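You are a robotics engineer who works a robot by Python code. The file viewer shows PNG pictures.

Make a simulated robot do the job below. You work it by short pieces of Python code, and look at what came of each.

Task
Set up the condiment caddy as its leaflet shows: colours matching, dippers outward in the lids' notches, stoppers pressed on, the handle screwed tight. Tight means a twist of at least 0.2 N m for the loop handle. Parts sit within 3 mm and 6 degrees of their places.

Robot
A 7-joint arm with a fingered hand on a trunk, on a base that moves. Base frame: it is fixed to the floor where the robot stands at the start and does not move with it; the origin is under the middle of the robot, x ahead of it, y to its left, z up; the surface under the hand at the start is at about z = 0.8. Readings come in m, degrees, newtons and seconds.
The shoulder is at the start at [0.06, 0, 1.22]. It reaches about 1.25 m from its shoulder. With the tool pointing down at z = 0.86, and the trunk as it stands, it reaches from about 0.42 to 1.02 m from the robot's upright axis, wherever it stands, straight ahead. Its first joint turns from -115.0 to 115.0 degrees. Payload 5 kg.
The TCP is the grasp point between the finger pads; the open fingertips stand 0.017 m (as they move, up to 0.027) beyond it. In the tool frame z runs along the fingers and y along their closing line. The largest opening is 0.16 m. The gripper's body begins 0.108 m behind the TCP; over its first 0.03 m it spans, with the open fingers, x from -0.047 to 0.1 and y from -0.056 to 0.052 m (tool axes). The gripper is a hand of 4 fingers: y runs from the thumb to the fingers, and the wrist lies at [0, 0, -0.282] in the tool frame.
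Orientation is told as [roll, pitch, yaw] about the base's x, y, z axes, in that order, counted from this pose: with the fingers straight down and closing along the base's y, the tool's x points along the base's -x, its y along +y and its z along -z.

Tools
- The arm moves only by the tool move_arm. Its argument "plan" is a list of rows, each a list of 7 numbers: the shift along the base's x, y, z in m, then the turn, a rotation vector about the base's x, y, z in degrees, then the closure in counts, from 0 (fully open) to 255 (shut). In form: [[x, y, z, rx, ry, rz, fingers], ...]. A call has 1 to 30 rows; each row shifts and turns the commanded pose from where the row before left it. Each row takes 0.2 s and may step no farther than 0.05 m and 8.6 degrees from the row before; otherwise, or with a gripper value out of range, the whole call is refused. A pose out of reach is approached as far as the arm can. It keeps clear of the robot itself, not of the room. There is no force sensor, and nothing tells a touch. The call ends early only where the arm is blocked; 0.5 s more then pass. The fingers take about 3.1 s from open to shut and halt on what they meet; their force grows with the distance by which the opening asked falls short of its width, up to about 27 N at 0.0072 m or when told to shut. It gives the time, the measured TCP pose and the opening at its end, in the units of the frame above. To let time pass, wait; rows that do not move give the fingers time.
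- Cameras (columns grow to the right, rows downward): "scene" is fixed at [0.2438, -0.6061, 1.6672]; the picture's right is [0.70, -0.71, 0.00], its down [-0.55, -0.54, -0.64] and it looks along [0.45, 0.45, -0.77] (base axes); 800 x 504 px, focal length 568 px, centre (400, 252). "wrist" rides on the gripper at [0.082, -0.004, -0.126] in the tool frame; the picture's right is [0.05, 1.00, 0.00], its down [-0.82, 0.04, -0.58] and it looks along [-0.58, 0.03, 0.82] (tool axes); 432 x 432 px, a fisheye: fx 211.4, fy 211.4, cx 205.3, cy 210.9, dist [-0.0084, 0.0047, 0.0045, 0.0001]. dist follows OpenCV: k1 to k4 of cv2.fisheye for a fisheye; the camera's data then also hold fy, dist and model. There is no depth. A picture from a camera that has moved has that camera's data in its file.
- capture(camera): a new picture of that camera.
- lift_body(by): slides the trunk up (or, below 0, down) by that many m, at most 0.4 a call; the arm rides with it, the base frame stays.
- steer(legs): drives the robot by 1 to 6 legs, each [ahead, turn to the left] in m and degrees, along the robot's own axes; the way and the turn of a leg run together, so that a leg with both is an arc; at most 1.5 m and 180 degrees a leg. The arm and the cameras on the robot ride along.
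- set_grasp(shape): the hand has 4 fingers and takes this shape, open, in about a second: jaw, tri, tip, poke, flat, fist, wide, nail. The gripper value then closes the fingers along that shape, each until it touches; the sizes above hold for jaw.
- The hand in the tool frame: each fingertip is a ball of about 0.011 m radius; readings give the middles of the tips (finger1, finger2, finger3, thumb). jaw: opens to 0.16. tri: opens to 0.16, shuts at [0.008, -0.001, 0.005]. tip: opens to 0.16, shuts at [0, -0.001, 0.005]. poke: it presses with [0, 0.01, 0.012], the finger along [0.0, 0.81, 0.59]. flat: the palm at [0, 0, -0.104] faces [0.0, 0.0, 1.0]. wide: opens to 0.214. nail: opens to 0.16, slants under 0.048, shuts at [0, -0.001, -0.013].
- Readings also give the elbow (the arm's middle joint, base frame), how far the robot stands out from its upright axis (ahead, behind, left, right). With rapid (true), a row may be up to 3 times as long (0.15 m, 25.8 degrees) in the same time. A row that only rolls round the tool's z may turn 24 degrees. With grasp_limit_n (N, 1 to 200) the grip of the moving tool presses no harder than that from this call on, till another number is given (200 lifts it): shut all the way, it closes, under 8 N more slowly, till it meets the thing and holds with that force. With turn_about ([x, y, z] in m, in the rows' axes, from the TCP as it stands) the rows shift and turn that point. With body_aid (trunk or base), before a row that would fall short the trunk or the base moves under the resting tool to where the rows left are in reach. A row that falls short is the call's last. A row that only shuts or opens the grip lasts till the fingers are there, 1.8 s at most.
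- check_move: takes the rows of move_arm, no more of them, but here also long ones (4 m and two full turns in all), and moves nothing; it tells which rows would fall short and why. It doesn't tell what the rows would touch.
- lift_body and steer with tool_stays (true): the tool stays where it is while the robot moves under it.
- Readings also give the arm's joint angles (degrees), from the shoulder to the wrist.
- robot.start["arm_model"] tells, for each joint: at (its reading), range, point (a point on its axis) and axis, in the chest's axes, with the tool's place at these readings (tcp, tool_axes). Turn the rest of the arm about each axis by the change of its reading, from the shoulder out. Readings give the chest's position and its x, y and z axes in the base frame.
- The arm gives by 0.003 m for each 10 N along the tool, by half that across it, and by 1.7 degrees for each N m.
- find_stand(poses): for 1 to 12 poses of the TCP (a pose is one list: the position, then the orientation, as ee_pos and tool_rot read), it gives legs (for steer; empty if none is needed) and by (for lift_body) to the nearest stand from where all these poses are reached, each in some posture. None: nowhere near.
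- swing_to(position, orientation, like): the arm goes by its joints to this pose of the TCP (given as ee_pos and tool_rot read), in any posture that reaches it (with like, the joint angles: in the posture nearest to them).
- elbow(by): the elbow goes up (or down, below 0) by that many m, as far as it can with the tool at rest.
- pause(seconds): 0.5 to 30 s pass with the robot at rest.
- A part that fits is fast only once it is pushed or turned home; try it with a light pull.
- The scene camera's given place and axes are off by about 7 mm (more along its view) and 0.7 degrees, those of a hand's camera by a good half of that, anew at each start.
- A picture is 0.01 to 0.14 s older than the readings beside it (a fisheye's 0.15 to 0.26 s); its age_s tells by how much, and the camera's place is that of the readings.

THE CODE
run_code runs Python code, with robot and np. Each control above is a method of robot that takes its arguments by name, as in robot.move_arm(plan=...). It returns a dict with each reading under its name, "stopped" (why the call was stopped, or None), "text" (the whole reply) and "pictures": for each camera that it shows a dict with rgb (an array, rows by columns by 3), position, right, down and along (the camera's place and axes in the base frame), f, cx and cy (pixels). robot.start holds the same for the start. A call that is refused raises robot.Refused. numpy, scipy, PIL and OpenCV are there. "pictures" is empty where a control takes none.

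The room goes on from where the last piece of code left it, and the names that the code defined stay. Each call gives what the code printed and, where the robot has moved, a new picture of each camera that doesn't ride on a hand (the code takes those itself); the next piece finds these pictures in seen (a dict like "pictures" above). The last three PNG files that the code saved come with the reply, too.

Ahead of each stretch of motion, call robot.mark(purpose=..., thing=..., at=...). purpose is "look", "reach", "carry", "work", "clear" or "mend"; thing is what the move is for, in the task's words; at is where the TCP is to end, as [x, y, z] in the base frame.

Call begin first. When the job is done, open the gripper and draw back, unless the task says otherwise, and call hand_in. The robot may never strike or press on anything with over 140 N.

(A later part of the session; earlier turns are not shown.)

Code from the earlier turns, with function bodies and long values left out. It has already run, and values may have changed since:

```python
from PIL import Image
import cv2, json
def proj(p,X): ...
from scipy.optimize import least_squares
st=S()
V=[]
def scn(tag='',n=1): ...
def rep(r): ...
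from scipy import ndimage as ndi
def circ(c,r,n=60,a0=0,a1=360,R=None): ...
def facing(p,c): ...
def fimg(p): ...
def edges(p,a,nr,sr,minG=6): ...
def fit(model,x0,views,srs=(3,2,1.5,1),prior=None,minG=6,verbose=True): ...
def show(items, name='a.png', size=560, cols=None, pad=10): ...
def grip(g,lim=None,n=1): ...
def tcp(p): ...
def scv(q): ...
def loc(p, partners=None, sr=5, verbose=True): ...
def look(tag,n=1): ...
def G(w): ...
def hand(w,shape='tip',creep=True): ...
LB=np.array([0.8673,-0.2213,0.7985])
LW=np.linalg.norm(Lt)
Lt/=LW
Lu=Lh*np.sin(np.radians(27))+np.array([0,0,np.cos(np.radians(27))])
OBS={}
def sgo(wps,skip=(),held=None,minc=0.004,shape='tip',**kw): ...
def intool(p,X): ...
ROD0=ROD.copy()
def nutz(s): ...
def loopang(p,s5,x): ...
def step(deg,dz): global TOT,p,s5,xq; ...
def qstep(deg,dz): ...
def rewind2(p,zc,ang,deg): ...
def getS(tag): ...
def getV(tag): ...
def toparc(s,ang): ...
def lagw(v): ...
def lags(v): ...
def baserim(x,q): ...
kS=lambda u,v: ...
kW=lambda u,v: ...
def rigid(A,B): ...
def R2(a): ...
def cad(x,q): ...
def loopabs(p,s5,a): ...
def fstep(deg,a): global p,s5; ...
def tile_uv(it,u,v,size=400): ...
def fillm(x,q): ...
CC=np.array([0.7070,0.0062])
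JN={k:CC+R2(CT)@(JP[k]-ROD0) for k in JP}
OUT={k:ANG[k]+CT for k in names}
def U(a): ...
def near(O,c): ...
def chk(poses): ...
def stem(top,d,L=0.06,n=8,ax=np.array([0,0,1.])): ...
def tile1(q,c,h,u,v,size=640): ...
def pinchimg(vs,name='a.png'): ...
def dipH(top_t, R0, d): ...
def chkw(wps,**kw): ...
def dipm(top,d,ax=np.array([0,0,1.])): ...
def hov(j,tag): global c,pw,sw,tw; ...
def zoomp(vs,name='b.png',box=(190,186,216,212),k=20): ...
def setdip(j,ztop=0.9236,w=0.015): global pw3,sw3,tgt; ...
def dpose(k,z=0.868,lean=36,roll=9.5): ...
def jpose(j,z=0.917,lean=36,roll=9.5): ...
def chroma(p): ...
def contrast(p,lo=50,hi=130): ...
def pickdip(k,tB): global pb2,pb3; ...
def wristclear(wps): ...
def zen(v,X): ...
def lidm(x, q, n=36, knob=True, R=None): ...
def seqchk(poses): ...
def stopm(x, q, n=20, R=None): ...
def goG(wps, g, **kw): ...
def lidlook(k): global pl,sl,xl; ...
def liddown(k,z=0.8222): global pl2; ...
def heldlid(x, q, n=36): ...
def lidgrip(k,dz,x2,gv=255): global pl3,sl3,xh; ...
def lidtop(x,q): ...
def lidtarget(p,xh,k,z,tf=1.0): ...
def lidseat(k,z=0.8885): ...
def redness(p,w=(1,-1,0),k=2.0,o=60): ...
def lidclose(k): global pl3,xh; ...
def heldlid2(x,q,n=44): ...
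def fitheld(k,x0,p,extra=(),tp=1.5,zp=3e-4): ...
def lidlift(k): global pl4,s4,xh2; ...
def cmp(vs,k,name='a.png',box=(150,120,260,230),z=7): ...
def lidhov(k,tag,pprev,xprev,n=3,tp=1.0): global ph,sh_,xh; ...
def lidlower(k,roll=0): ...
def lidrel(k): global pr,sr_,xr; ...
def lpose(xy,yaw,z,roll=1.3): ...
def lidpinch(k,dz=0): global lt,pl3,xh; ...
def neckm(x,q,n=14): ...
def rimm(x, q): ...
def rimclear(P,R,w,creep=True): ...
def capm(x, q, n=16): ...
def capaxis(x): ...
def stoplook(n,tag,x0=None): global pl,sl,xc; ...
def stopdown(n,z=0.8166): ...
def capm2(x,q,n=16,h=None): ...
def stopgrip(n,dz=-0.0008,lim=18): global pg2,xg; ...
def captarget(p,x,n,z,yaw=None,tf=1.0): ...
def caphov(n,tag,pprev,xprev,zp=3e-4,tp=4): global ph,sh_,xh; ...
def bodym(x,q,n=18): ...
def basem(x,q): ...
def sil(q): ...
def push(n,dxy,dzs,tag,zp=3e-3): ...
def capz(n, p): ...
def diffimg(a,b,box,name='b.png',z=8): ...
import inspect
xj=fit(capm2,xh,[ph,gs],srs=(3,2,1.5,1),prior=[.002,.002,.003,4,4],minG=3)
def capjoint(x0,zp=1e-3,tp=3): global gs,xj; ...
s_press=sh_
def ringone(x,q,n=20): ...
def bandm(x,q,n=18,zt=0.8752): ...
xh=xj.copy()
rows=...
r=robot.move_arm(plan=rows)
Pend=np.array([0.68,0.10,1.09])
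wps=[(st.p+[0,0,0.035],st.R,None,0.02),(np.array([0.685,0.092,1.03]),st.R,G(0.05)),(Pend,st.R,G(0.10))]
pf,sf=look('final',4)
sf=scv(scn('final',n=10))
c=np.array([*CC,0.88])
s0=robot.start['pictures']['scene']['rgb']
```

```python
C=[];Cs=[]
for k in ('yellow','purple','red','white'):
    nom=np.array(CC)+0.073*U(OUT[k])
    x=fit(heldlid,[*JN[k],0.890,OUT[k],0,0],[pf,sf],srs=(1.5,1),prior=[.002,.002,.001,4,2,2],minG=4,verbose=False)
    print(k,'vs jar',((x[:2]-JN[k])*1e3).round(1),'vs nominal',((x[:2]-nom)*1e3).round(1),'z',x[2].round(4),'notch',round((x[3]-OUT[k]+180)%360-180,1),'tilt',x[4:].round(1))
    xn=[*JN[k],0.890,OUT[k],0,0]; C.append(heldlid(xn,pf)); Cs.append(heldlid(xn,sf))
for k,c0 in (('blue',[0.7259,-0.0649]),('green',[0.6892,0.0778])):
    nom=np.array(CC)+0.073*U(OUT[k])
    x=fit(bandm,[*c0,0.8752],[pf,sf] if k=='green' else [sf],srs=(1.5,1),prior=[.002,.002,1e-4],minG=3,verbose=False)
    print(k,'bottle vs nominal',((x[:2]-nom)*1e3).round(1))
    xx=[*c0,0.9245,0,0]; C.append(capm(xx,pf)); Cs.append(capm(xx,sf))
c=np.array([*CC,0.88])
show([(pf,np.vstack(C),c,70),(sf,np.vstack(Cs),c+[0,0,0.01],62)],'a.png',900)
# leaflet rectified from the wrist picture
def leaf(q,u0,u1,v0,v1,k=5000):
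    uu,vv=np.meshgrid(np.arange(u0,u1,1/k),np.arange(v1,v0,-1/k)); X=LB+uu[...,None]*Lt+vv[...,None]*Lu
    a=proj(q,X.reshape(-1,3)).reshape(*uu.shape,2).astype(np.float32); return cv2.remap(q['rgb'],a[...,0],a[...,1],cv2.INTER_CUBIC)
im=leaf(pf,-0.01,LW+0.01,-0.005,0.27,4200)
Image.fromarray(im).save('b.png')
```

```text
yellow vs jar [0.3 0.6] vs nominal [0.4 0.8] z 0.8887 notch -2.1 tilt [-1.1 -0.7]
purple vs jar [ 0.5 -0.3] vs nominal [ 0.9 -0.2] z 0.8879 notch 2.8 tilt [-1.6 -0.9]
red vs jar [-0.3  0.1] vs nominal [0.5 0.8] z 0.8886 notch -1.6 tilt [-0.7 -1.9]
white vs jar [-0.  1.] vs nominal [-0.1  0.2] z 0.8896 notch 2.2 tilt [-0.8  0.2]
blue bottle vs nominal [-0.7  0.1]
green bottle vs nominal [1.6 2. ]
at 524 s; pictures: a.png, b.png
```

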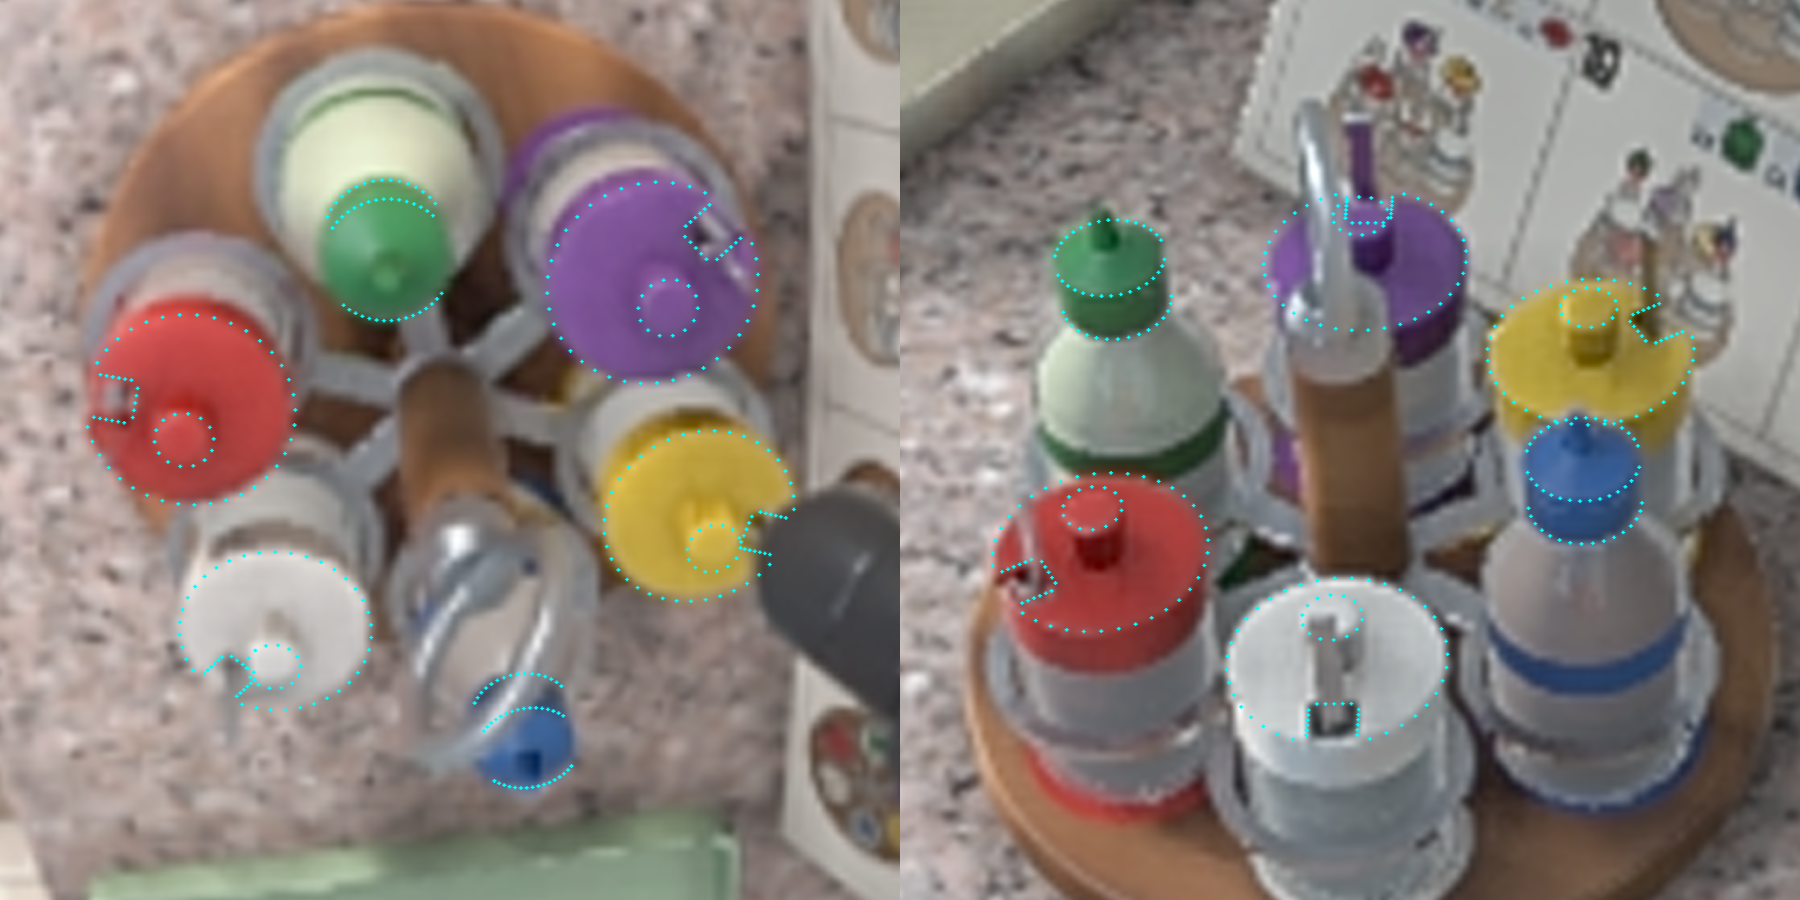

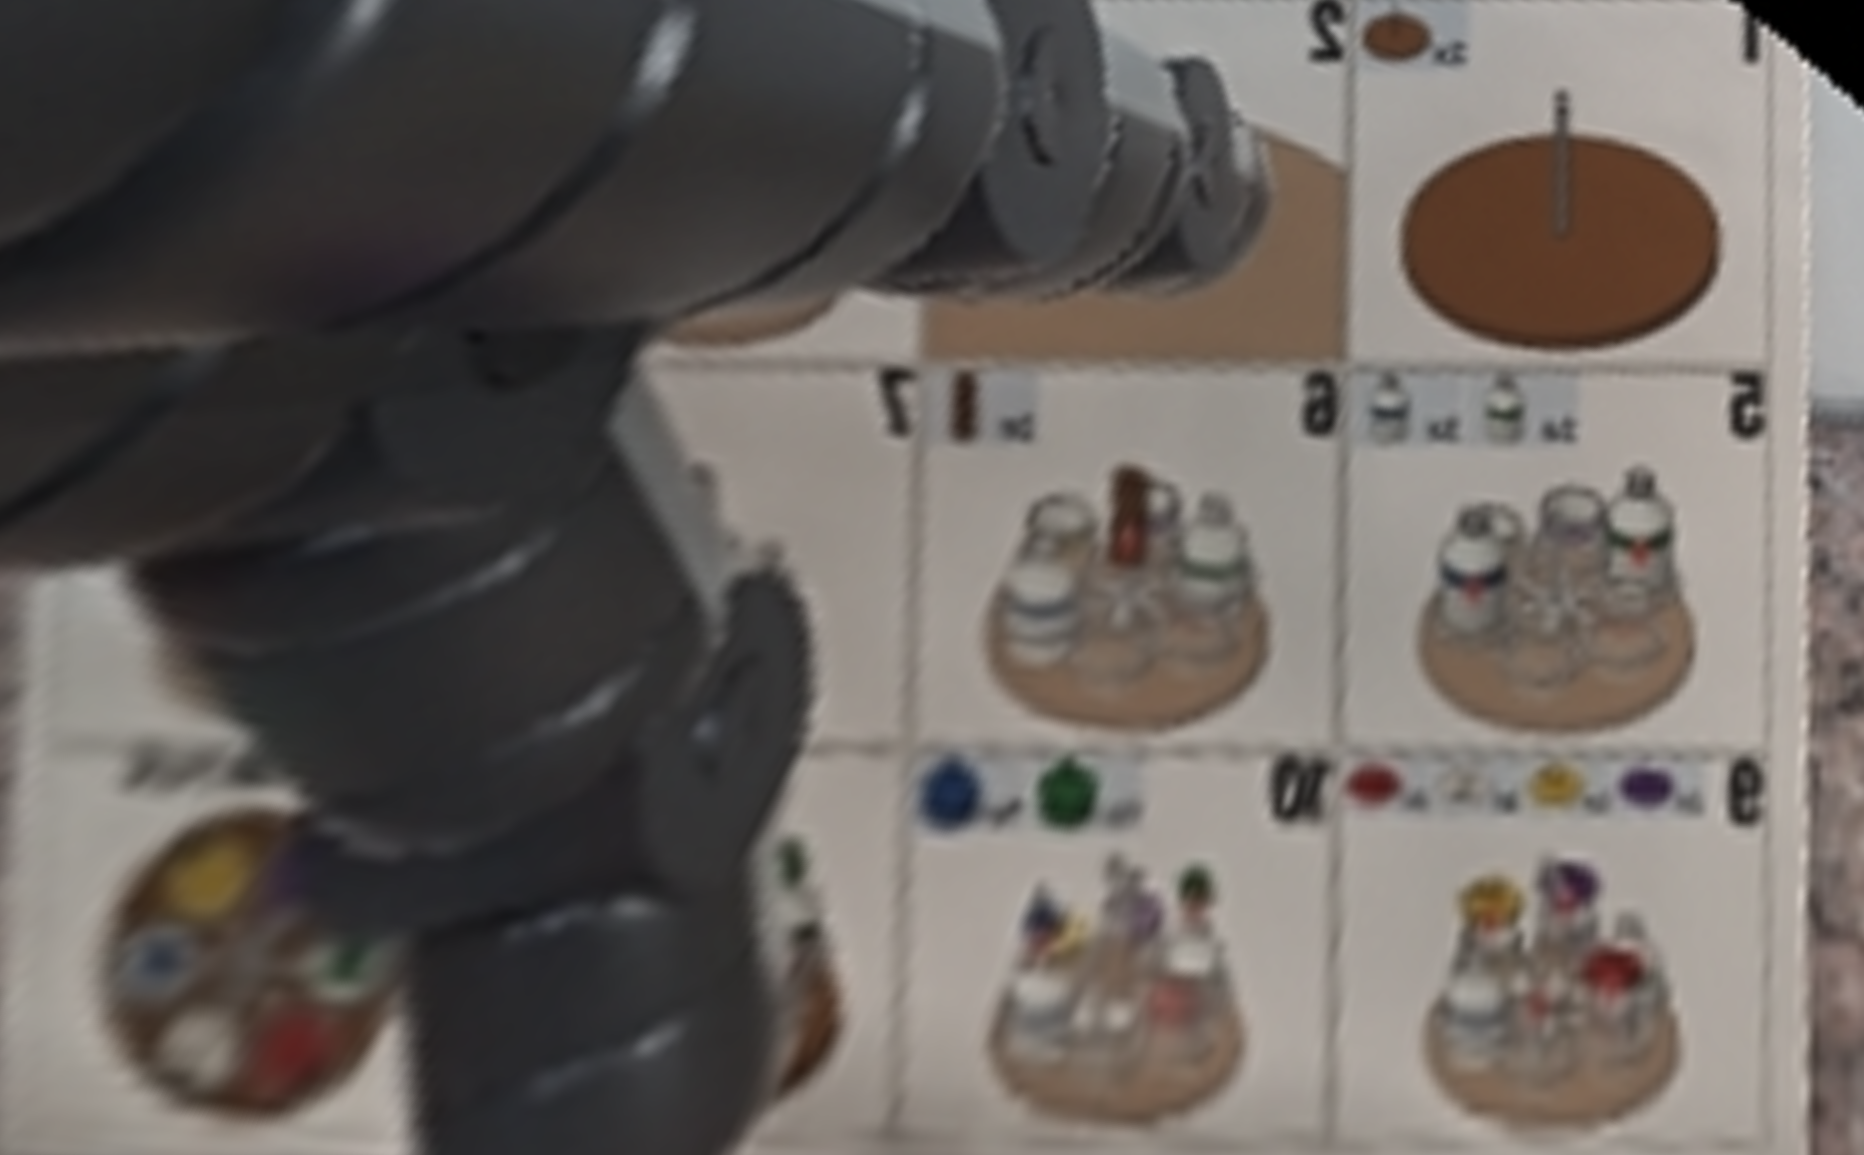

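```python
print([(i,v['tag']) for i,v in enumerate(V)][-6:])
gsf=redness(sf,(-1,1,0),k=2.5,o=110)
def capfix(x,q): return capm2([x[0],x[1],0.9245,0,0],q)
for nm,vs in (('pf',[pf]),('sf',[sf]),('both',[pf,sf]),('set down',[V[-2]]),('press',[V[223]]),('push2',[V[222]])):
    x=fit(capfix,[0.6892,0.0778],vs,srs=(1.5,1,0.8),prior=[.002,.002],minG=3,verbose=False); print(nm,'cap',x.round(4))
for nm,vs in (('pf',[pf]),('sf',[sf]),('s_press',[s_press]),('set down',[V[-2]]),('press',[V[223]]),('push2',[V[222]]),('over',[V[219]])):
    x=fit(lambda x,q:bandm([x[0],x[1],x[2]],q),[0.6892,0.0778,0.8752],vs,srs=(1.5,1,0.8),prior=[.002,.002,1e-5],minG=3,verbose=False); print(nm,'band',x.round(4))
```

```text
[(223, 'green press'), (224, 'green pull'), (225, 'green recentre'), (226, 'green free'), (227, 'green set down'), (228, 'final')]
pf cap [0.6889 0.0782]
sf cap [0.6892 0.0784]
both cap [0.689  0.0782]
set down cap [0.6893 0.0782]
press cap [0.6894 0.0778]
push2 cap [0.6893 0.0777]
pf band [0.6891 0.0785 0.8752]
sf band [0.6896 0.0788 0.8752]
s_press band [0.6894 0.0777 0.8752]
set down band [0.6891 0.078  0.8752]
press band [0.6887 0.0774 0.8752]
push2 band [0.6888 0.0774 0.8752]
over band [0.6885 0.0771 0.8752]
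at 524 s; pictures: none, as the robot has not moved
```

```python
def rimfull(x,q):
    f=facing(q,x[:2]); w=95 if q.get('model') else 70
    return circ([x[0],x[1],0.8168],x[2],60,f-w,f+w)
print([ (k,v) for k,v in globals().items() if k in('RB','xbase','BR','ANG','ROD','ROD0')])
for nm,vs in (('pf',[pf]),('close',[V[219],V[227]]),('blue+green',[V[215],V[227],pf])):
    xB=fit(rimfull,[*CC,0.112],vs,srs=(6,4,3,2,1),prior=[.01,.01,.02],minG=4)
def rings(x,q): 
    L=[]
    for k in range(6):
        a=x[2]+60*k; c=[*(np.array(x[:2])+x[4]*U(a)),x[3]]
        L.append(circ(c,x[5],14,a-75,a+75))
    return np.vstack(L)
xF=fit(rings,[*CC,44,0.846,0.073,0.0344],[pf,sf,V[227],V[215]],srs=(2,1.5,1),prior=[.002,.002,3,.002,.001,.0005],minG=3)
print('green ring',np.array(xF[:2])+xF[4]*U(xF[2]+60))
show([(pf,np.vstack([rimfull(xB,pf),rings(xF,pf)]),np.array([*CC,0.83]),70),(V[227],np.vstack([rimfull(xB,V[227]),rings(xF,V[227])]),np.array([0.69,0.075,0.84]),95)],'a.png',900)
```

```text
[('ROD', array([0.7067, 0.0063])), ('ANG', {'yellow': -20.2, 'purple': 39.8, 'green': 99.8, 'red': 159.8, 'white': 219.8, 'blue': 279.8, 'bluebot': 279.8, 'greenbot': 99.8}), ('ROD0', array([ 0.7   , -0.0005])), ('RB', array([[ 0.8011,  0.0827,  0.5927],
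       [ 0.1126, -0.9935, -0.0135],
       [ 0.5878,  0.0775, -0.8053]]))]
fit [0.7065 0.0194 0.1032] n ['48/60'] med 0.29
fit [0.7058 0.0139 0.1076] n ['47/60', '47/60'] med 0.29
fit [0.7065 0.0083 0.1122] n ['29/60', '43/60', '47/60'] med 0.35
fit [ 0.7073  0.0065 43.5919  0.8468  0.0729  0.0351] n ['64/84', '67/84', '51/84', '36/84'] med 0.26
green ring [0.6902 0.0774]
at 524 s; pictures: a.png
```

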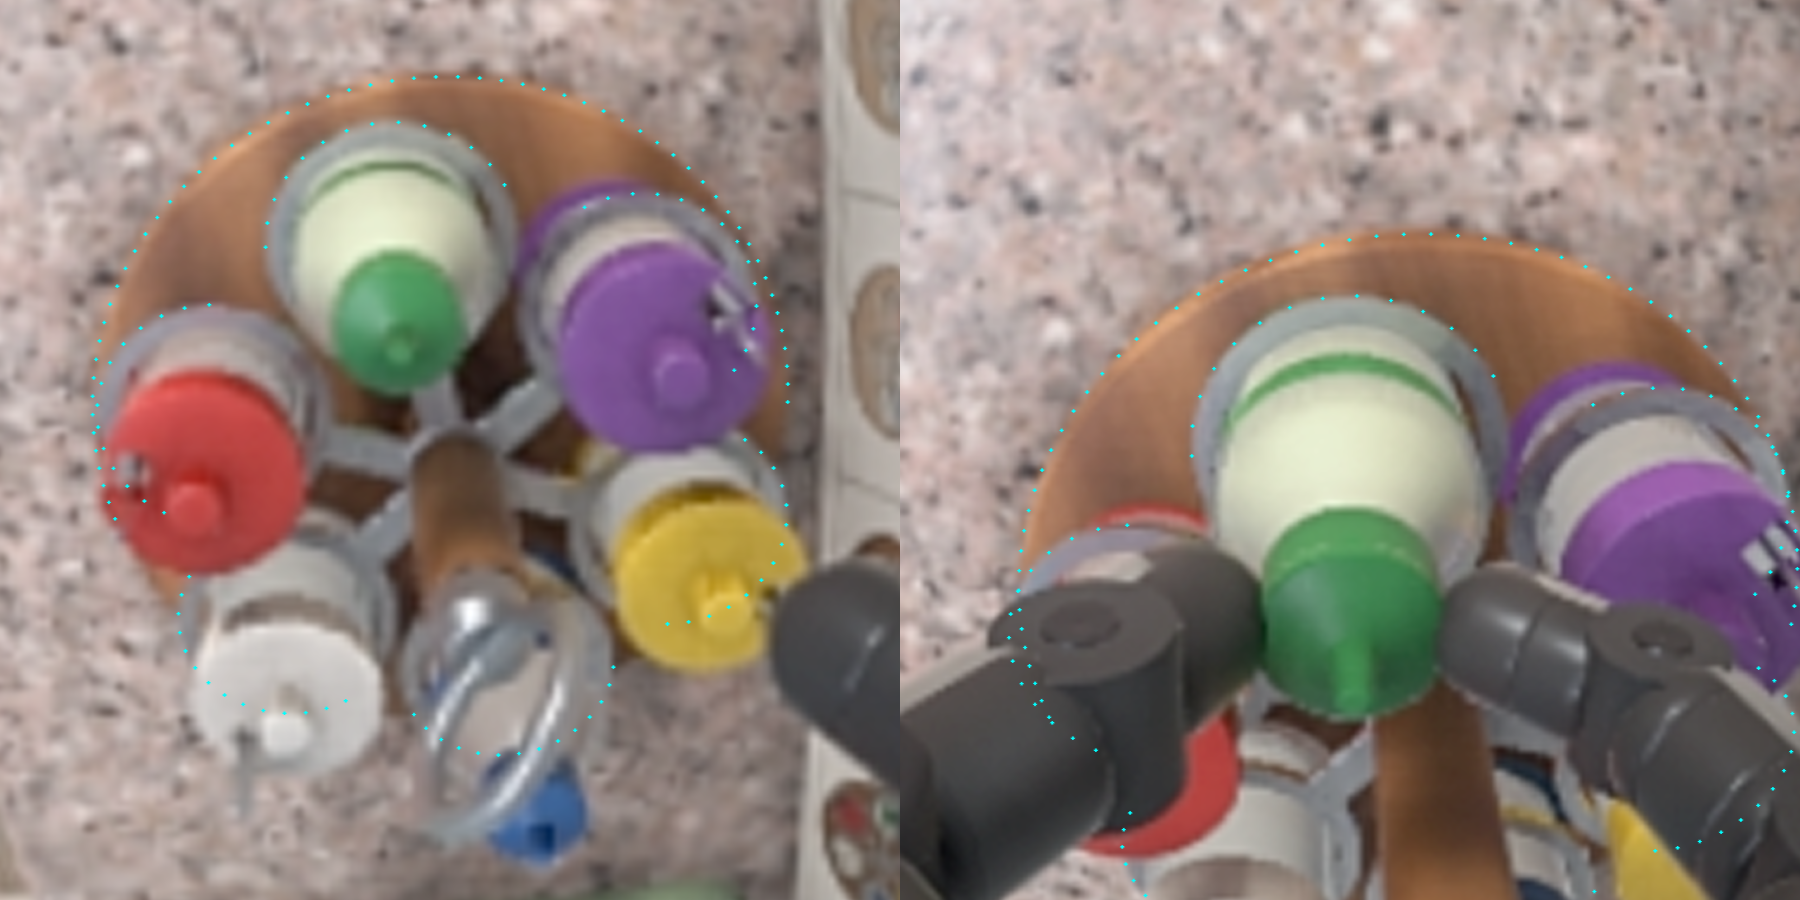

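```python
S0=scv(dict(robot.start['pictures']['scene'])) if False else None
V0=[v for v in V[:8]]
print([v['tag'] for v in V0])
# mark size from an early wrist view
def marks0(x,q): return np.vstack([circ([*(np.array(x[:2])+x[3]*U(x[2]+60*k)),0.8175],x[4],24) for k in range(6)])
x0m=fit(marks0,[*ROD0,39.8,0.0732,0.029],V0[:3],srs=(3,2,1.5,1),prior=[.003,.003,3,.003,.003],minG=4)
def arc(x,k,a0,a1,n=14): return circ([*(np.array(x[:2])+x0m[3]*U(x[2]+60*k)),0.8175],x0m[4],n,a0,a1)
def marks1(x,q):
    t=q.get('tag','')
    if not q.get('model'): return np.vstack([arc(x,2,200,260),arc(x,3,205,290),arc(x,4,230,305)])
    if t.startswith('blue'): return np.vstack([arc(x,3,220,300),arc(x,5,240,300)])
    return np.vstack([arc(x,0,85,165),arc(x,2,80,120)])
vs=[V[219],V[227],pf,sf,V[215]]
xm=fit(marks1,[*CC,45.15],vs,srs=(2,1.5,1),prior=[.001,.001,3],minG=3)
gm=np.array(xm[:2])+x0m[3]*U(xm[2]+60); print('green mark',gm,'bottle off',(np.array([0.6891,0.0782])-gm)*1e3)
show([(V0[1],marks0(x0m,V0[1]))]+[(q,marks1(xm,q)) for q in vs],'a.png',600,cols=3,pad=14)
```

```text
['start', 'after steer', 'over base', 'over frame', 'above spacer', 'at spacer', 'spacer gripped', 'spacer lifted']
fit [ 0.7002 -0.0009 39.8322  0.0731  0.0294] n ['136/144', '137/144', '139/144'] med 0.27
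fit [ 0.7067  0.0062 46.8927] n ['26/28', '25/28', '27/28', '39/42', '9/28'] med 0.19
green mark [0.6855 0.0761] bottle off [3.6262 2.0611]
at 524 s; pictures: a.png
```

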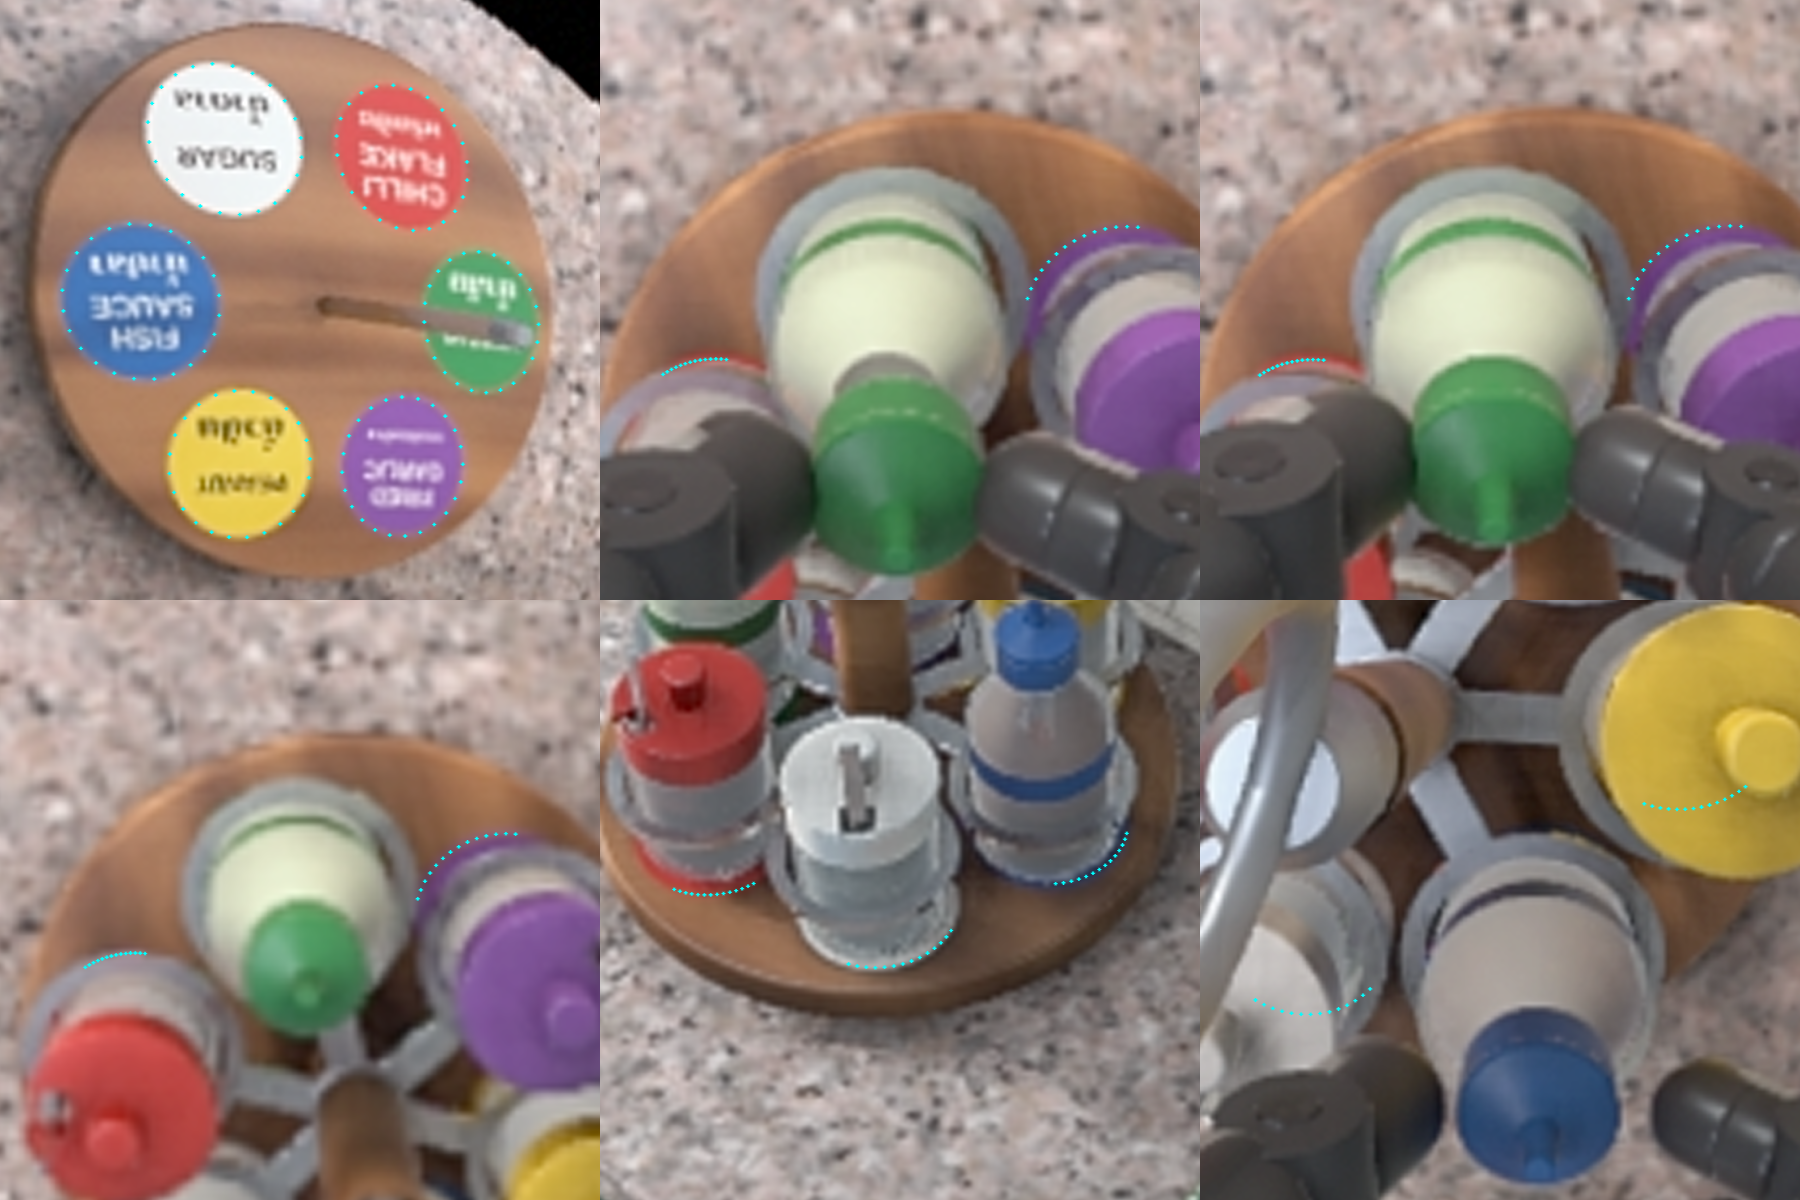

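```python
print(len(V))
for i,v in enumerate(V):
    pos=np.array(v['position'])
    if np.hypot(pos[0]-0.707,pos[1]-0.006)<0.27: print(i,v['tag'],pos.round(2),end=' | ')
print()
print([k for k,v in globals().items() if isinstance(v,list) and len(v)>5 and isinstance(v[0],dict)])
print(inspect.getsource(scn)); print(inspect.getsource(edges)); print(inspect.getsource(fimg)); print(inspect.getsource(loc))
```

```text
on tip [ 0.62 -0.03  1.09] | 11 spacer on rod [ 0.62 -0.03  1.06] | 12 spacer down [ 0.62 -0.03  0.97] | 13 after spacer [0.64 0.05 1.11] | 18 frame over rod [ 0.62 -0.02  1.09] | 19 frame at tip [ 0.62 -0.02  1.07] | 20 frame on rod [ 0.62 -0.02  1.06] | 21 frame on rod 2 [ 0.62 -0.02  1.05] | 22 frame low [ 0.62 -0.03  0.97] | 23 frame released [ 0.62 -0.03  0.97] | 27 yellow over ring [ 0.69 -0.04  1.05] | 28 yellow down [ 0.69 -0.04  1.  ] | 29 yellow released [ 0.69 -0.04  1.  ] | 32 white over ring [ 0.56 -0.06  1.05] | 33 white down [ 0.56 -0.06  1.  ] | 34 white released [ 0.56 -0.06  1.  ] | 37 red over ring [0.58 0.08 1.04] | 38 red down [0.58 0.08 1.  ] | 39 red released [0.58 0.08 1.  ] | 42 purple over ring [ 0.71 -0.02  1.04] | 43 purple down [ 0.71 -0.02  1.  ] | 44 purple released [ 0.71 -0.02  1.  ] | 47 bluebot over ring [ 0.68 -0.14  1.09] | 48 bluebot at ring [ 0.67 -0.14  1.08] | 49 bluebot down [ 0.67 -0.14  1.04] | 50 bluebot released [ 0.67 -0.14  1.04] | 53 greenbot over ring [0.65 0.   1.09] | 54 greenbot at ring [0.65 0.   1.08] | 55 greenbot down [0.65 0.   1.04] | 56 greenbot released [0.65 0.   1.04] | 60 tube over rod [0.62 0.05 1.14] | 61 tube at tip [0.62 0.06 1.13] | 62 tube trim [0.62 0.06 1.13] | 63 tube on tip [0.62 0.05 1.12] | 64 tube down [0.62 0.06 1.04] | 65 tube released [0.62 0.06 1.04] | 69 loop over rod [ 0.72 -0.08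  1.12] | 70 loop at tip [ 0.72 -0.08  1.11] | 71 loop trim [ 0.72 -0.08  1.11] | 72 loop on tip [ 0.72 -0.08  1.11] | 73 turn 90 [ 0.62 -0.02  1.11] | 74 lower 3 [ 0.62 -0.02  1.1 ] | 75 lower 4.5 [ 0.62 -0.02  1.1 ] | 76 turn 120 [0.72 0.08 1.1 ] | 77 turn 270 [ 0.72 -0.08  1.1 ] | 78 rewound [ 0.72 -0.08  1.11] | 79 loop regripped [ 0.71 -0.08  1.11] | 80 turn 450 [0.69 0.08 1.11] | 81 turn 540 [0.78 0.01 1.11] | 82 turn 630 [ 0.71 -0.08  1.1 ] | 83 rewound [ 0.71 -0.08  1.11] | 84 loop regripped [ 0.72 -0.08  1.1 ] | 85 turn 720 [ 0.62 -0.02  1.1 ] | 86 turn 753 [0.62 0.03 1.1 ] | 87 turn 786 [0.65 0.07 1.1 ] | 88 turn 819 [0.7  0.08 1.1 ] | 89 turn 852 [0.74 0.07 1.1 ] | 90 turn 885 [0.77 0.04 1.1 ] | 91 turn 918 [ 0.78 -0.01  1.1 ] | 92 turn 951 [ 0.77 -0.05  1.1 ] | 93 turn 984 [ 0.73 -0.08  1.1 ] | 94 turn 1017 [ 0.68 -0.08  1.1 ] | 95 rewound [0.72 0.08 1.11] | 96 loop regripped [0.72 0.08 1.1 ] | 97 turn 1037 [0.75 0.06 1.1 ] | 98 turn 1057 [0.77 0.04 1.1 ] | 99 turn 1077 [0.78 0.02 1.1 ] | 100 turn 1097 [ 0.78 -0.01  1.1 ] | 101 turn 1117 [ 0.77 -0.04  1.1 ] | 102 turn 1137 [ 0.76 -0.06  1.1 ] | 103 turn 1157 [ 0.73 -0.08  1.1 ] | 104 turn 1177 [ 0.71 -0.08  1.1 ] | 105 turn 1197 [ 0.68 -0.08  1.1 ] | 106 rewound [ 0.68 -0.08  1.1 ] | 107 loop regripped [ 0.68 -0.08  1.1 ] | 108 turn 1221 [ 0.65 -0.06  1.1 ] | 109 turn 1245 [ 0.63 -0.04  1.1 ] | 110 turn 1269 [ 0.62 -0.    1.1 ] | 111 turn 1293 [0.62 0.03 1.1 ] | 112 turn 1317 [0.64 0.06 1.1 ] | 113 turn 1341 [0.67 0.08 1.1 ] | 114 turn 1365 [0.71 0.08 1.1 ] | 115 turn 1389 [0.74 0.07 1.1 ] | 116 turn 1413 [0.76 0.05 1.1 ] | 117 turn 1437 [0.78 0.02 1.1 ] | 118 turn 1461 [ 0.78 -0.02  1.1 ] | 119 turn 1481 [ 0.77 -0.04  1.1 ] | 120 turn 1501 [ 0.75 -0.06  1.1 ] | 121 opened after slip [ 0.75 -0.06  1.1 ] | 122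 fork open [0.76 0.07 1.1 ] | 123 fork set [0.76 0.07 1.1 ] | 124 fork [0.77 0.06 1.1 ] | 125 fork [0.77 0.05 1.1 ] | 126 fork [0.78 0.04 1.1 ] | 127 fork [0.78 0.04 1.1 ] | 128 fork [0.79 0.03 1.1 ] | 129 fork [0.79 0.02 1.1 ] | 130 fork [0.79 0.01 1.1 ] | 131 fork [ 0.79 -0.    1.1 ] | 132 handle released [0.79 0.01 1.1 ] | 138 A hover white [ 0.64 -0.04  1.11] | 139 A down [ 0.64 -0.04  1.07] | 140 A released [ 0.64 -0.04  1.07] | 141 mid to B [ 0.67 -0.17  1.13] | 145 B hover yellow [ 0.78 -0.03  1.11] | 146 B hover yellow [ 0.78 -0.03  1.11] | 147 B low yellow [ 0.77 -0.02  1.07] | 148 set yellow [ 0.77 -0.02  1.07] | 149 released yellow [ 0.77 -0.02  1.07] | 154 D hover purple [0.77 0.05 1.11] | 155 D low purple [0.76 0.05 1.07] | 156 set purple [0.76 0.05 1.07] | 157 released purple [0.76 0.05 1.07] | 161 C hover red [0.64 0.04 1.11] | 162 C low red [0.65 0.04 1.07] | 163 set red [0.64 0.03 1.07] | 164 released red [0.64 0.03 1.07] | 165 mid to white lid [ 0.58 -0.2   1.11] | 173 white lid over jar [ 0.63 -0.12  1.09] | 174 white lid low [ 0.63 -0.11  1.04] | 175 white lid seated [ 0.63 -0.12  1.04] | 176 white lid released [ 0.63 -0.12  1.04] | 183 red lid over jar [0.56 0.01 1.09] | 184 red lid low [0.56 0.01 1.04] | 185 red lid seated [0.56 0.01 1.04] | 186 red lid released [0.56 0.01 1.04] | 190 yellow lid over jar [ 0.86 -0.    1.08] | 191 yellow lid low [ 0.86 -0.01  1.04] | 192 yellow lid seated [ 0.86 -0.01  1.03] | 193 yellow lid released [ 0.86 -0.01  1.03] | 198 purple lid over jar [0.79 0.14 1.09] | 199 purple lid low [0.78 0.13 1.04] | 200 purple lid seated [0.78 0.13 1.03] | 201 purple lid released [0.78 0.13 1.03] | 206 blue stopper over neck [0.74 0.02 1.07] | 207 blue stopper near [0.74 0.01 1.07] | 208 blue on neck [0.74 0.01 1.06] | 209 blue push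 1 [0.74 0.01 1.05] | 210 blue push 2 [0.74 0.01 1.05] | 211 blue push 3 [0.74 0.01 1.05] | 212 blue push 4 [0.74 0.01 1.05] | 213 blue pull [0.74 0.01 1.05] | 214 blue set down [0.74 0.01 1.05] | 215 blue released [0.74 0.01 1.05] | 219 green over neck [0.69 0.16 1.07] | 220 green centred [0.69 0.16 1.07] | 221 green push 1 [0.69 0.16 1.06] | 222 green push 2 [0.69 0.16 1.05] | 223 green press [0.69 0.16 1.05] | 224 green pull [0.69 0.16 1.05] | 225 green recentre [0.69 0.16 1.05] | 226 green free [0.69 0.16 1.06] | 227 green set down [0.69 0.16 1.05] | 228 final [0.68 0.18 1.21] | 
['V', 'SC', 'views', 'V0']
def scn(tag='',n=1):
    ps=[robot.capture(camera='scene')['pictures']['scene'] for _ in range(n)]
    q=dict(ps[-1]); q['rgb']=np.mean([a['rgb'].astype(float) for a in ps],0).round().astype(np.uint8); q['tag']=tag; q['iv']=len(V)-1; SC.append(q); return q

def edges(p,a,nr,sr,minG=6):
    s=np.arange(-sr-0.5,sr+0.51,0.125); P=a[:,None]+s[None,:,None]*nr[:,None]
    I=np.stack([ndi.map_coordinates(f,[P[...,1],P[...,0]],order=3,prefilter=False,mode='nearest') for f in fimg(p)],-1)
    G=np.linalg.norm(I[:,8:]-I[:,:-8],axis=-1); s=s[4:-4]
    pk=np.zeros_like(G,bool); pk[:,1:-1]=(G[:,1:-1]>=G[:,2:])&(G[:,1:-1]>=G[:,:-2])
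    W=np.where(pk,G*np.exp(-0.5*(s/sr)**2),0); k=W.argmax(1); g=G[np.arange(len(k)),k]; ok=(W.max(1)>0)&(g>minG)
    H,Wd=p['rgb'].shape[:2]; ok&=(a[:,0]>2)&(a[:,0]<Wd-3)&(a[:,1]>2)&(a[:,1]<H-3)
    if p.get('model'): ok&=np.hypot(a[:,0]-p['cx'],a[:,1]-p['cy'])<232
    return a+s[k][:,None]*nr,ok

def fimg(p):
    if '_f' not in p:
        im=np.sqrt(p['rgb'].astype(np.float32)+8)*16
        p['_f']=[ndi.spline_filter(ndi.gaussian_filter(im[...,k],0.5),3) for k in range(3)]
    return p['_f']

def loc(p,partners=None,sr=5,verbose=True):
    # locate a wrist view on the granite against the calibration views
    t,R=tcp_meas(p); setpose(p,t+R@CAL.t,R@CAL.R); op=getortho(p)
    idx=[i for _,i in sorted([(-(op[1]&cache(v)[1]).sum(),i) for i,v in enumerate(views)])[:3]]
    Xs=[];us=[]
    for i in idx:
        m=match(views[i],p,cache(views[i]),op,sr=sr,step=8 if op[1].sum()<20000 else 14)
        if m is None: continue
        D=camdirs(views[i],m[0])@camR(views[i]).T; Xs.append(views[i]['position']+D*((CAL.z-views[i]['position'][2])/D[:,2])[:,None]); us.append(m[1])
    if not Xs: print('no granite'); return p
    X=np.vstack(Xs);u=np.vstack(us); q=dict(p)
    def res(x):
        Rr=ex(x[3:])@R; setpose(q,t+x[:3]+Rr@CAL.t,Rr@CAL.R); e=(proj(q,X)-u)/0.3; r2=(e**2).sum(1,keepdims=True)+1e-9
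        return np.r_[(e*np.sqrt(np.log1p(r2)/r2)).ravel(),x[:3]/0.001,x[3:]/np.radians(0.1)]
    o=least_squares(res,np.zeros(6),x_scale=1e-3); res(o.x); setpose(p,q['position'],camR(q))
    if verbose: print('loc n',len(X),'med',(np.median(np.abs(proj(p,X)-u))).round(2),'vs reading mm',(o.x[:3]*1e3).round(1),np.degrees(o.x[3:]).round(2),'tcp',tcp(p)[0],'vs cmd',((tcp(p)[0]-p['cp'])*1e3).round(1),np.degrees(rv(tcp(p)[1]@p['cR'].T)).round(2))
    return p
at 524 s; pictures: none, as the robot has not moved
```

```python
ORD=['purple','green','red','white','blue','yellow']
JC={k:np.array(JN[k]) for k in ORD}; JC['green']=np.array([0.6889,0.0776])
def vis(q,X,JCs=JC,fr=(0.7073,0.0065,43.6),m=0.0012):
    o=np.array(q['position']); ok=np.ones(len(X),bool); D=o-X
    def at(z): return (X+D*((z-X[:,2])/D[:,2])[:,None])[:,:2]
    for z in np.arange(0.8185,0.9,0.004):
        A=at(z)
        for k,c in JCs.items(): ok&=np.linalg.norm(A-c,axis=1)>0.0268+m+(0.001 if z>0.88 else 0)
    for z in np.arange(0.8185,1.0,0.006): ok&=np.linalg.norm(at(z)-np.array(fr[:2]),axis=1)>0.0145+m
    for z in (0.843,0.847):
        A=at(z)
        for k in range(6):
            u=U(fr[2]+60*k); c=np.array(fr[:2])+0.073*u; r=np.linalg.norm(A-c,axis=1); ok&=~((r>0.0284-m)&(r<0.0351+m))
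            d=A-np.array(fr[:2]); ok&=~((d@u>0)&(d@u<0.045)&(np.abs(d@np.array([-u[1],u[0]]))<0.005+m))
    return ok
def markedges(q,x,pitch,rm,zm,JCs=JC,fr=(0.7073,0.0065,43.6),occ=True):
    out=[]
    im=q['rgb'].astype(np.float32); 
    for k,nm in enumerate(ORD):
        Cc=circ([*(np.array(x[:2])+pitch*U(x[2]+60*k)),zm],rm,90); ang=np.linspace(0,360,90,endpoint=False)
        ok=vis(q,Cc[:,:3],JCs,fr,0.0006) if occ else np.ones(90,bool)
        if not ok.any(): continue
        a=proj(q,Cc[:,:3]); c2=circ([*(np.array(x[:2])+pitch*U(x[2]+60*k)),zm],rm+0.001,90); t=proj(q,Cc[:,:3]+Cc[:,3:]*1e-3)-a; t/=np.linalg.norm(t,axis=1)[:,None]; nr=np.stack([t[:,1],-t[:,0]],1); nr*=np.sign(((proj(q,c2[:,:3])-a)*nr).sum(1))[:,None]
        e,k_=edges(q,a,nr,1.5,4); ok&=k_
        for j in np.where(ok)[0]:
            ci=np.array([ndi.map_coordinates(im[...,c],[[e[j,1]-1.3*nr[j,1]],[e[j,0]-1.3*nr[j,0]]],order=1)[0] for c in range(3)])
            co=np.array([ndi.map_coordinates(im[...,c],[[e[j,1]+2.0*nr[j,1]],[e[j,0]+2.0*nr[j,0]]],order=1)[0] for c in range(3)])
            r,g,b=ci/ci.sum(); ro,go_,bo=co/co.sum()
            wood=ro>0.41 and ro<0.6 and go_>bo and go_>0.27 and co.sum()>70
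            good={'purple':b>0.34 and g<0.28,'green':g>0.38,'red':r>0.5 and g<0.26,'white':abs(r-b)<0.06 and ci.sum()>co.sum()*1.4,'blue':b>0.38 and r<0.3,'yellow':b<0.2 and g>0.36 and ci.sum()>co.sum()*1.2}[nm]
            if wood and good: out.append((k,ang[j],e[j],nr[j]))
    return out
def markres(x,E,pitch,rm,zm):
    r=[]
    for q,o in E:
        X=np.array([[*(np.array(x[:2])+pitch*U(x[2]+60*k)+rm*U(a)),zm] for k,a,_,_ in o]); r.append(((proj(q,X)-np.array([e for *_,e,_ in o]))*np.array([n for *_,n in o])).sum(1))
    return np.concatenate(r)
# calibrate the marks' size and height on the early views
Ee=[(V[i],markedges(V[i],x0m,x0m[3],x0m[4],0.8175,occ=False)) for i in (0,1,2,10,11,12,13)]
print([(q['tag'],len(o)) for q,o in Ee]); Ee=[e for e in Ee if len(e[1])>10]
o=least_squares(lambda x:markres(x,Ee,x[3],x[4],x[5]),[*x0m[:5],0.8175],loss='cauchy',f_scale=0.3,x_scale='jac'); MK=o.x; print('early',MK.round(5),np.median(np.abs(o.fun)))
xm=np.array([0.707,0.0062,46.5])
for it in range(2):
    E=[(V[i],markedges(V[i],xm,*MK[3:6])) for i in range(132,229) if np.hypot(V[i]['position'][0]-0.707,V[i]['position'][1]-0.006)<0.33]
    E=[e for e in E if len(e[1])>=4]
    o=least_squares(lambda x:markres(x,E,*MK[3:6]),xm,loss='cauchy',f_scale=0.3,x_scale='jac'); xm=o.x; print('late',xm.round(5),np.median(np.abs(o.fun)),len(o.fun))
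print([(q['tag'],len(o),sorted(set(ORD[k][0] for k,*_ in o))) for q,o in E])
```

```text
[('start', 504), ('after steer', 531), ('over base', 529), ('spacer on tip', 440), ('spacer on rod', 410), ('spacer down', 395), ('after spacer', 524)]
early [ 0.7    -0.0008 39.9863  0.0732  0.0294  0.8166] 0.2989627433059179
late [ 0.7068  0.0064 46.3503] 0.2401006270932778 1136
late [ 0.7068  0.0064 46.3152] 0.24020604536866758 1134
[('handle released', 10, ['b', 'r', 'w']), ('A down', 8, ['r', 'y']), ('A released', 8, ['r', 'y']), ('mid to B', 29, ['g', 'p', 'w']), ('D hover purple', 6, ['r']), ('D low purple', 12, ['r', 'w']), ('set purple', 11, ['r', 'w']), ('released purple', 6, ['r']), ('C low red', 6, ['b', 'g']), ('set red', 8, ['b', 'g']), ('released red', 9, ['b', 'g']), ('mid to white lid', 77, ['b', 'r', 'w']), ('white lid over jar', 26, ['r', 'w']), ('white lid low', 41, ['b', 'r', 'w']), ('white lid seated', 44, ['b', 'r', 'w']), ('white lid released', 45, ['b', 'r', 'w']), ('red lid over jar', 27, ['g', 'r']), ('red lid low', 43, ['g', 'p', 'r', 'w']), ('red lid seated', 53, ['g', 'p', 'r', 'w']), ('red lid released', 52, ['g', 'p', 'r', 'w']), ('yellow lid over jar', 15, ['b']), ('yellow lid low', 31, ['b', 'p', 'w', 'y']), ('yellow lid seated', 32, ['b', 'p', 'y']), ('yellow lid released', 32, ['b', 'p', 'y']), ('purple lid over jar', 19, ['p', 'y']), ('purple lid low', 36, ['b', 'p', 'y']), ('purple lid seated', 35, ['b', 'p', 'y']), ('purple lid released', 36, ['b', 'p', 'y']), ('blue stopper over neck', 11, ['w']), ('blue stopper near', 9, ['w', 'y']), ('blue on neck', 9, ['w']), ('blue push 1', 10, ['w']), ('blue push 2', 10, ['w']), ('blue push 3', 10, ['w']), ('blue push 4', 11, ['w']), ('blue pull', 11, ['w']), ('blue set down', 12, ['w']), ('blue released',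 12, ['w']), ('green over neck', 25, ['p', 'w']), ('green centred', 28, ['p', 'r', 'w']), ('green push 1', 28, ['p', 'r', 'w']), ('green push 2', 28, ['b', 'p', 'r', 'w']), ('green press', 25, ['p', 'r']), ('green pull', 28, ['b', 'p', 'r', 'w']), ('green recentre', 28, ['b', 'p', 'r', 'w']), ('green free', 29, ['p', 'r', 'w']), ('green set down', 27, ['b', 'p', 'r']), ('final', 26, ['p', 'w'])]
at 524 s; pictures: none, as the robot has not moved
```

```python
MP={nm:xm[:2]+MK[3]*U(xm[2]+60*k) for k,nm in enumerate(ORD)}
def occ_other(q,X,skip,m=0.001):
    o=np.array(q['position']); ok=np.ones(len(X),bool); D=o-X
    def at(z): return (X+D*((z-X[:,2])/D[:,2])[:,None])[:,:2]
    for z in np.arange(0.8185,0.945,0.003):
        A=at(z); up=z>X[:,2]+0.001
        for k,c in JC.items():
            if k==skip: continue
            if k in('green','blue'): r=0.0265 if z<0.882 else (0.0265-(z-0.882)*0.68 if z<0.905 else (0.015 if z<0.928 else 0.004))
            else: r=0.028 if z<0.892 else (0.008 if z<0.907 else -1)
            ok&=~(up&(np.linalg.norm(A-c,axis=1)<r+m))
    for z in np.arange(0.8185,1.005,0.005): ok&=~((z>X[:,2])&(np.linalg.norm(at(z)-np.array([0.707,0.0064]),axis=1)<(0.0145 if z<0.96 else 0.027)+m))
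    if q.get('model'):
        t,R=tcp(q)
        for part,A in hand(q['w'],'tip').items():
            S=t+A[:,:3]@R.T
            for s_,r_ in zip(S,A[:,3]):
                u=np.clip(((s_-X)*D).sum(1)/(D*D).sum(1),0,1); dd=np.linalg.norm(X+D*u[:,None]-s_,axis=1)
                if np.linalg.norm(s_-o)>r_+0.012 and intool(q,s_)[2]>-0.1: ok&=dd>r_+0.002
    return ok
def mfit(model,x0,vs,skip,prior,srs=(1.5,1,0.8)):
    masks={id(q):occ_other(q,model(x0,q)[:,:3],skip) for q in vs}; vs=[q for q in vs if masks[id(q)].sum()>6]
    return fit(lambda x,q:model(x,q)[masks[id(q)]],x0,vs,srs=srs,prior=prior,minG=5,verbose=False),vs,masks
first={'white':176,'red':186,'yellow':193,'purple':201}
near_=[i for i in range(132,229) if np.hypot(V[i]['position'][0]-0.707,V[i]['position'][1]-0.006)<0.2 and i not in(208,209,210,211,212,213,220,221,222,224,225,226)]
for k in ('purple','red','white','yellow'):
    def lm(x,q):
        f=facing(q,x[:2]); return np.vstack([circ([x[0],x[1],x[2]],0.028,16,f+100,f+260),circ([x[0],x[1],x[2]+0.0162],0.0076,10),circ([x[0],x[1],x[3]],0.0265,16,f-65,f+65)])
    x,vs,_=mfit(lm,[*JN[k],0.890,0.872],[V[i] for i in near_ if i>=first[k]]+[sf],k,[.002,.002,.001,.001])
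    def jm(x,q): f=facing(q,x[:2]); return np.vstack([circ([x[0],x[1],x[2]],0.0265,16,f+110,f+250),circ([x[0],x[1],x[2]-0.0152],0.0265,16,f-60,f+60)])
    x2,vs2,_=mfit(jm,[*JN[k],0.8872],[V[i] for i in near_ if i<first[k]-3],k,[.002,.002,.001])
    print(k,'lid+band',x.round(4),len(vs),'off mark',((x[:2]-MP[k])*1e3).round(1),np.linalg.norm((x[:2]-MP[k])*1e3).round(1),'| open jar',x2.round(4),len(vs2),((x2[:2]-MP[k])*1e3).round(1),np.linalg.norm((x2[:2]-MP[k])*1e3).round(1))
for k,idx in (('green',[i for i in near_ if i<219]),('green',[227,228]),('blue',[i for i in near_ if i<206]),('blue',[215,219,223,227,228])):
    x,vs,_=mfit(bandm,[*JN[k],0.8752],[V[i] for i in idx]+([sf] if idx[-1]==228 else []),k,[.002,.002,.0005 if len(idx)>8 else 1e-5])
    print(k,idx[-1],x.round(4),len(vs),((x[:2]-MP[k])*1e3).round(1),np.linalg.norm((x[:2]-MP[k])*1e3).round(1))
print(MP)
```

```text
purple lid+band [0.7589 0.0578 0.8895 0.8713] 10 off mark [ 1.7 -1.5] 2.2 | open jar [0.7593 0.0579 0.887 ] 26 [ 2.1 -1.4] 2.5
red lid+band [0.6366 0.0255 0.8881 0.8722] 8 off mark [0.9 1.8] 2.1 | open jar [0.6369 0.0251 0.8853] 15 [1.3 1.4] 1.9
white lid+band [ 0.6547 -0.0455  0.8887  0.8714] 17 off mark [-1.5  1. ] 1.8 | open jar [ 0.6546 -0.0455  0.8862] 14 [-1.6  1. ] 1.9
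yellow lid+band [ 0.778  -0.0121  0.8895  0.8723] 14 off mark [ 0.2 -1.2] 1.2 | open jar [ 0.7777 -0.0123  0.8859] 17 [-0.1 -1.3] 1.4
green 215 [0.6889 0.0765 0.8762] 30 [ 2.7 -0.1] 2.7
green 228 [0.6892 0.0782 0.8752] 3 [3.  1.6] 3.4
blue 201 [ 0.7259 -0.0644  0.8758] 25 [-1.4 -0.6] 1.5
blue 228 [ 0.7251 -0.0649  0.8752] 5 [-2.2 -1.1] 2.5
{'purple': array([0.7573, 0.0593]), 'green': array([0.6862, 0.0766]), 'red': array([0.6357, 0.0237]), 'white': array([ 0.6562, -0.0465]), 'blue': array([ 0.7273, -0.0638]), 'yellow': array([ 0.7778, -0.0109])}
at 524 s; pictures: none, as the robot has not moved
```

```python
o=least_squares(lambda x:markres(x,E,x[3],x[4],x[5]),[*xm,*MK[3:6]],loss='cauchy',f_scale=0.3,x_scale='jac'); print('free',o.x.round(5))
o=least_squares(lambda x:markres(x,E,MK[3],x[3],MK[5]),[*xm,MK[4]],loss='cauchy',f_scale=0.3,x_scale='jac'); print('free r',o.x.round(5))
for k,nm in enumerate(ORD):
    Ek=[(q,[e for e in o_ if e[0]==k]) for q,o_ in E]; Ek=[e for e in Ek if len(e[1])]
    def rk(x): 
        r=[]
        for q,o_ in Ek:
            X=np.array([[*(x[:2]+MK[4]*U(a)),MK[5]] for _,a,_,_ in o_]); r.append(((proj(q,X)-np.array([e for *_,e,_ in o_]))*np.array([n for *_,n in o_])).sum(1))
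        return np.concatenate(r)
    o=least_squares(rk,MP[nm],loss='cauchy',f_scale=0.3,x_scale='jac'); A=np.array([e[1] for q,o_ in Ek for e in o_])
    print(nm,len(A),'own fit - joint',((o.x-MP[nm])*1e3).round(2),'angles',np.histogram(A,bins=np.arange(0,361,30))[0])
# straight-down renderings of the base plane from the best views
def planeview(q,c,h=0.042,z=0.8166,size=450):
    g=np.linspace(h,-h,size); Xg,Yg=np.meshgrid(c[0]+g,c[1]+g,indexing='ij'); a=proj(q,np.stack([Xg.ravel(),Yg.ravel(),np.full(Xg.size,z)],1)).reshape(size,size,2).astype(np.float32)
    im=cv2.remap((255*(q['rgb']/255.)**0.7).astype(np.uint8),a[...,0],a[...,1],cv2.INTER_CUBIC); return im
def dots(im,c,cc,r,col,h=0.042):
    size=im.shape[0]
    for a in range(0,360,8):
        p=cc+r*U(a); cv2.circle(im,(int(round((c[1]+h-p[1])/(2*h)*(size-1)*8)),int(round((c[0]+h-p[0])/(2*h)*(size-1)*8))),8,col,-1,cv2.LINE_AA,3)
est={'purple':np.array([0.7591,0.0578]),'blue':np.array([0.7255,-0.0648]),'red':np.array([0.6368,0.0253]),'white':np.array([0.6547,-0.0455]),'green':np.array([0.6888,0.077])}
T=[]
for nm,i in (('purple',227),('purple',193),('purple',186),('purple',201),('blue',176),('blue',193),('blue',165),('green',186),('red',176),('red',165),('white',186),('white',165)):
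    im=planeview(V[i],MP[nm]); dots(im,MP[nm],MP[nm],MK[4],(0,255,255)); dots(im,MP[nm],est[nm],0.0265,(255,255,0)); T.append(im)
Image.fromarray(np.vstack([np.hstack(T[i:i+4]) for i in (0,4,8)])).save('a.png')
```

```text
free [ 0.7067  0.0063 46.0353  0.0731  0.0298  0.8166]
free r [ 0.7068  0.0063 46.0131  0.0298]
purple 325 own fit - joint [-0.04  0.16] angles [  0   3 102  95  86   2   0  12  11   0   3  11]
green 70 own fit - joint [0.57 0.03] angles [ 0  0  0  0 24 28 17  0  0  1  0  0]
red 214 own fit - joint [ 0.27 -0.1 ] angles [15  6  0 22  0 13 63 62 30  0  0  3]
white 291 own fit - joint [ 0.14 -0.47] angles [90 12  6  0  6 19 10 16 40 36 15 41]
blue 149 own fit - joint [-0.58 -0.62] angles [13  6  1 15 12  4 18 22  2  6 24 26]
yellow 85 own fit - joint [ 0.03 -0.7 ] angles [38 34  3  0  0  0  6  1  0  0  0  3]
at 524 s; pictures: a.png
```

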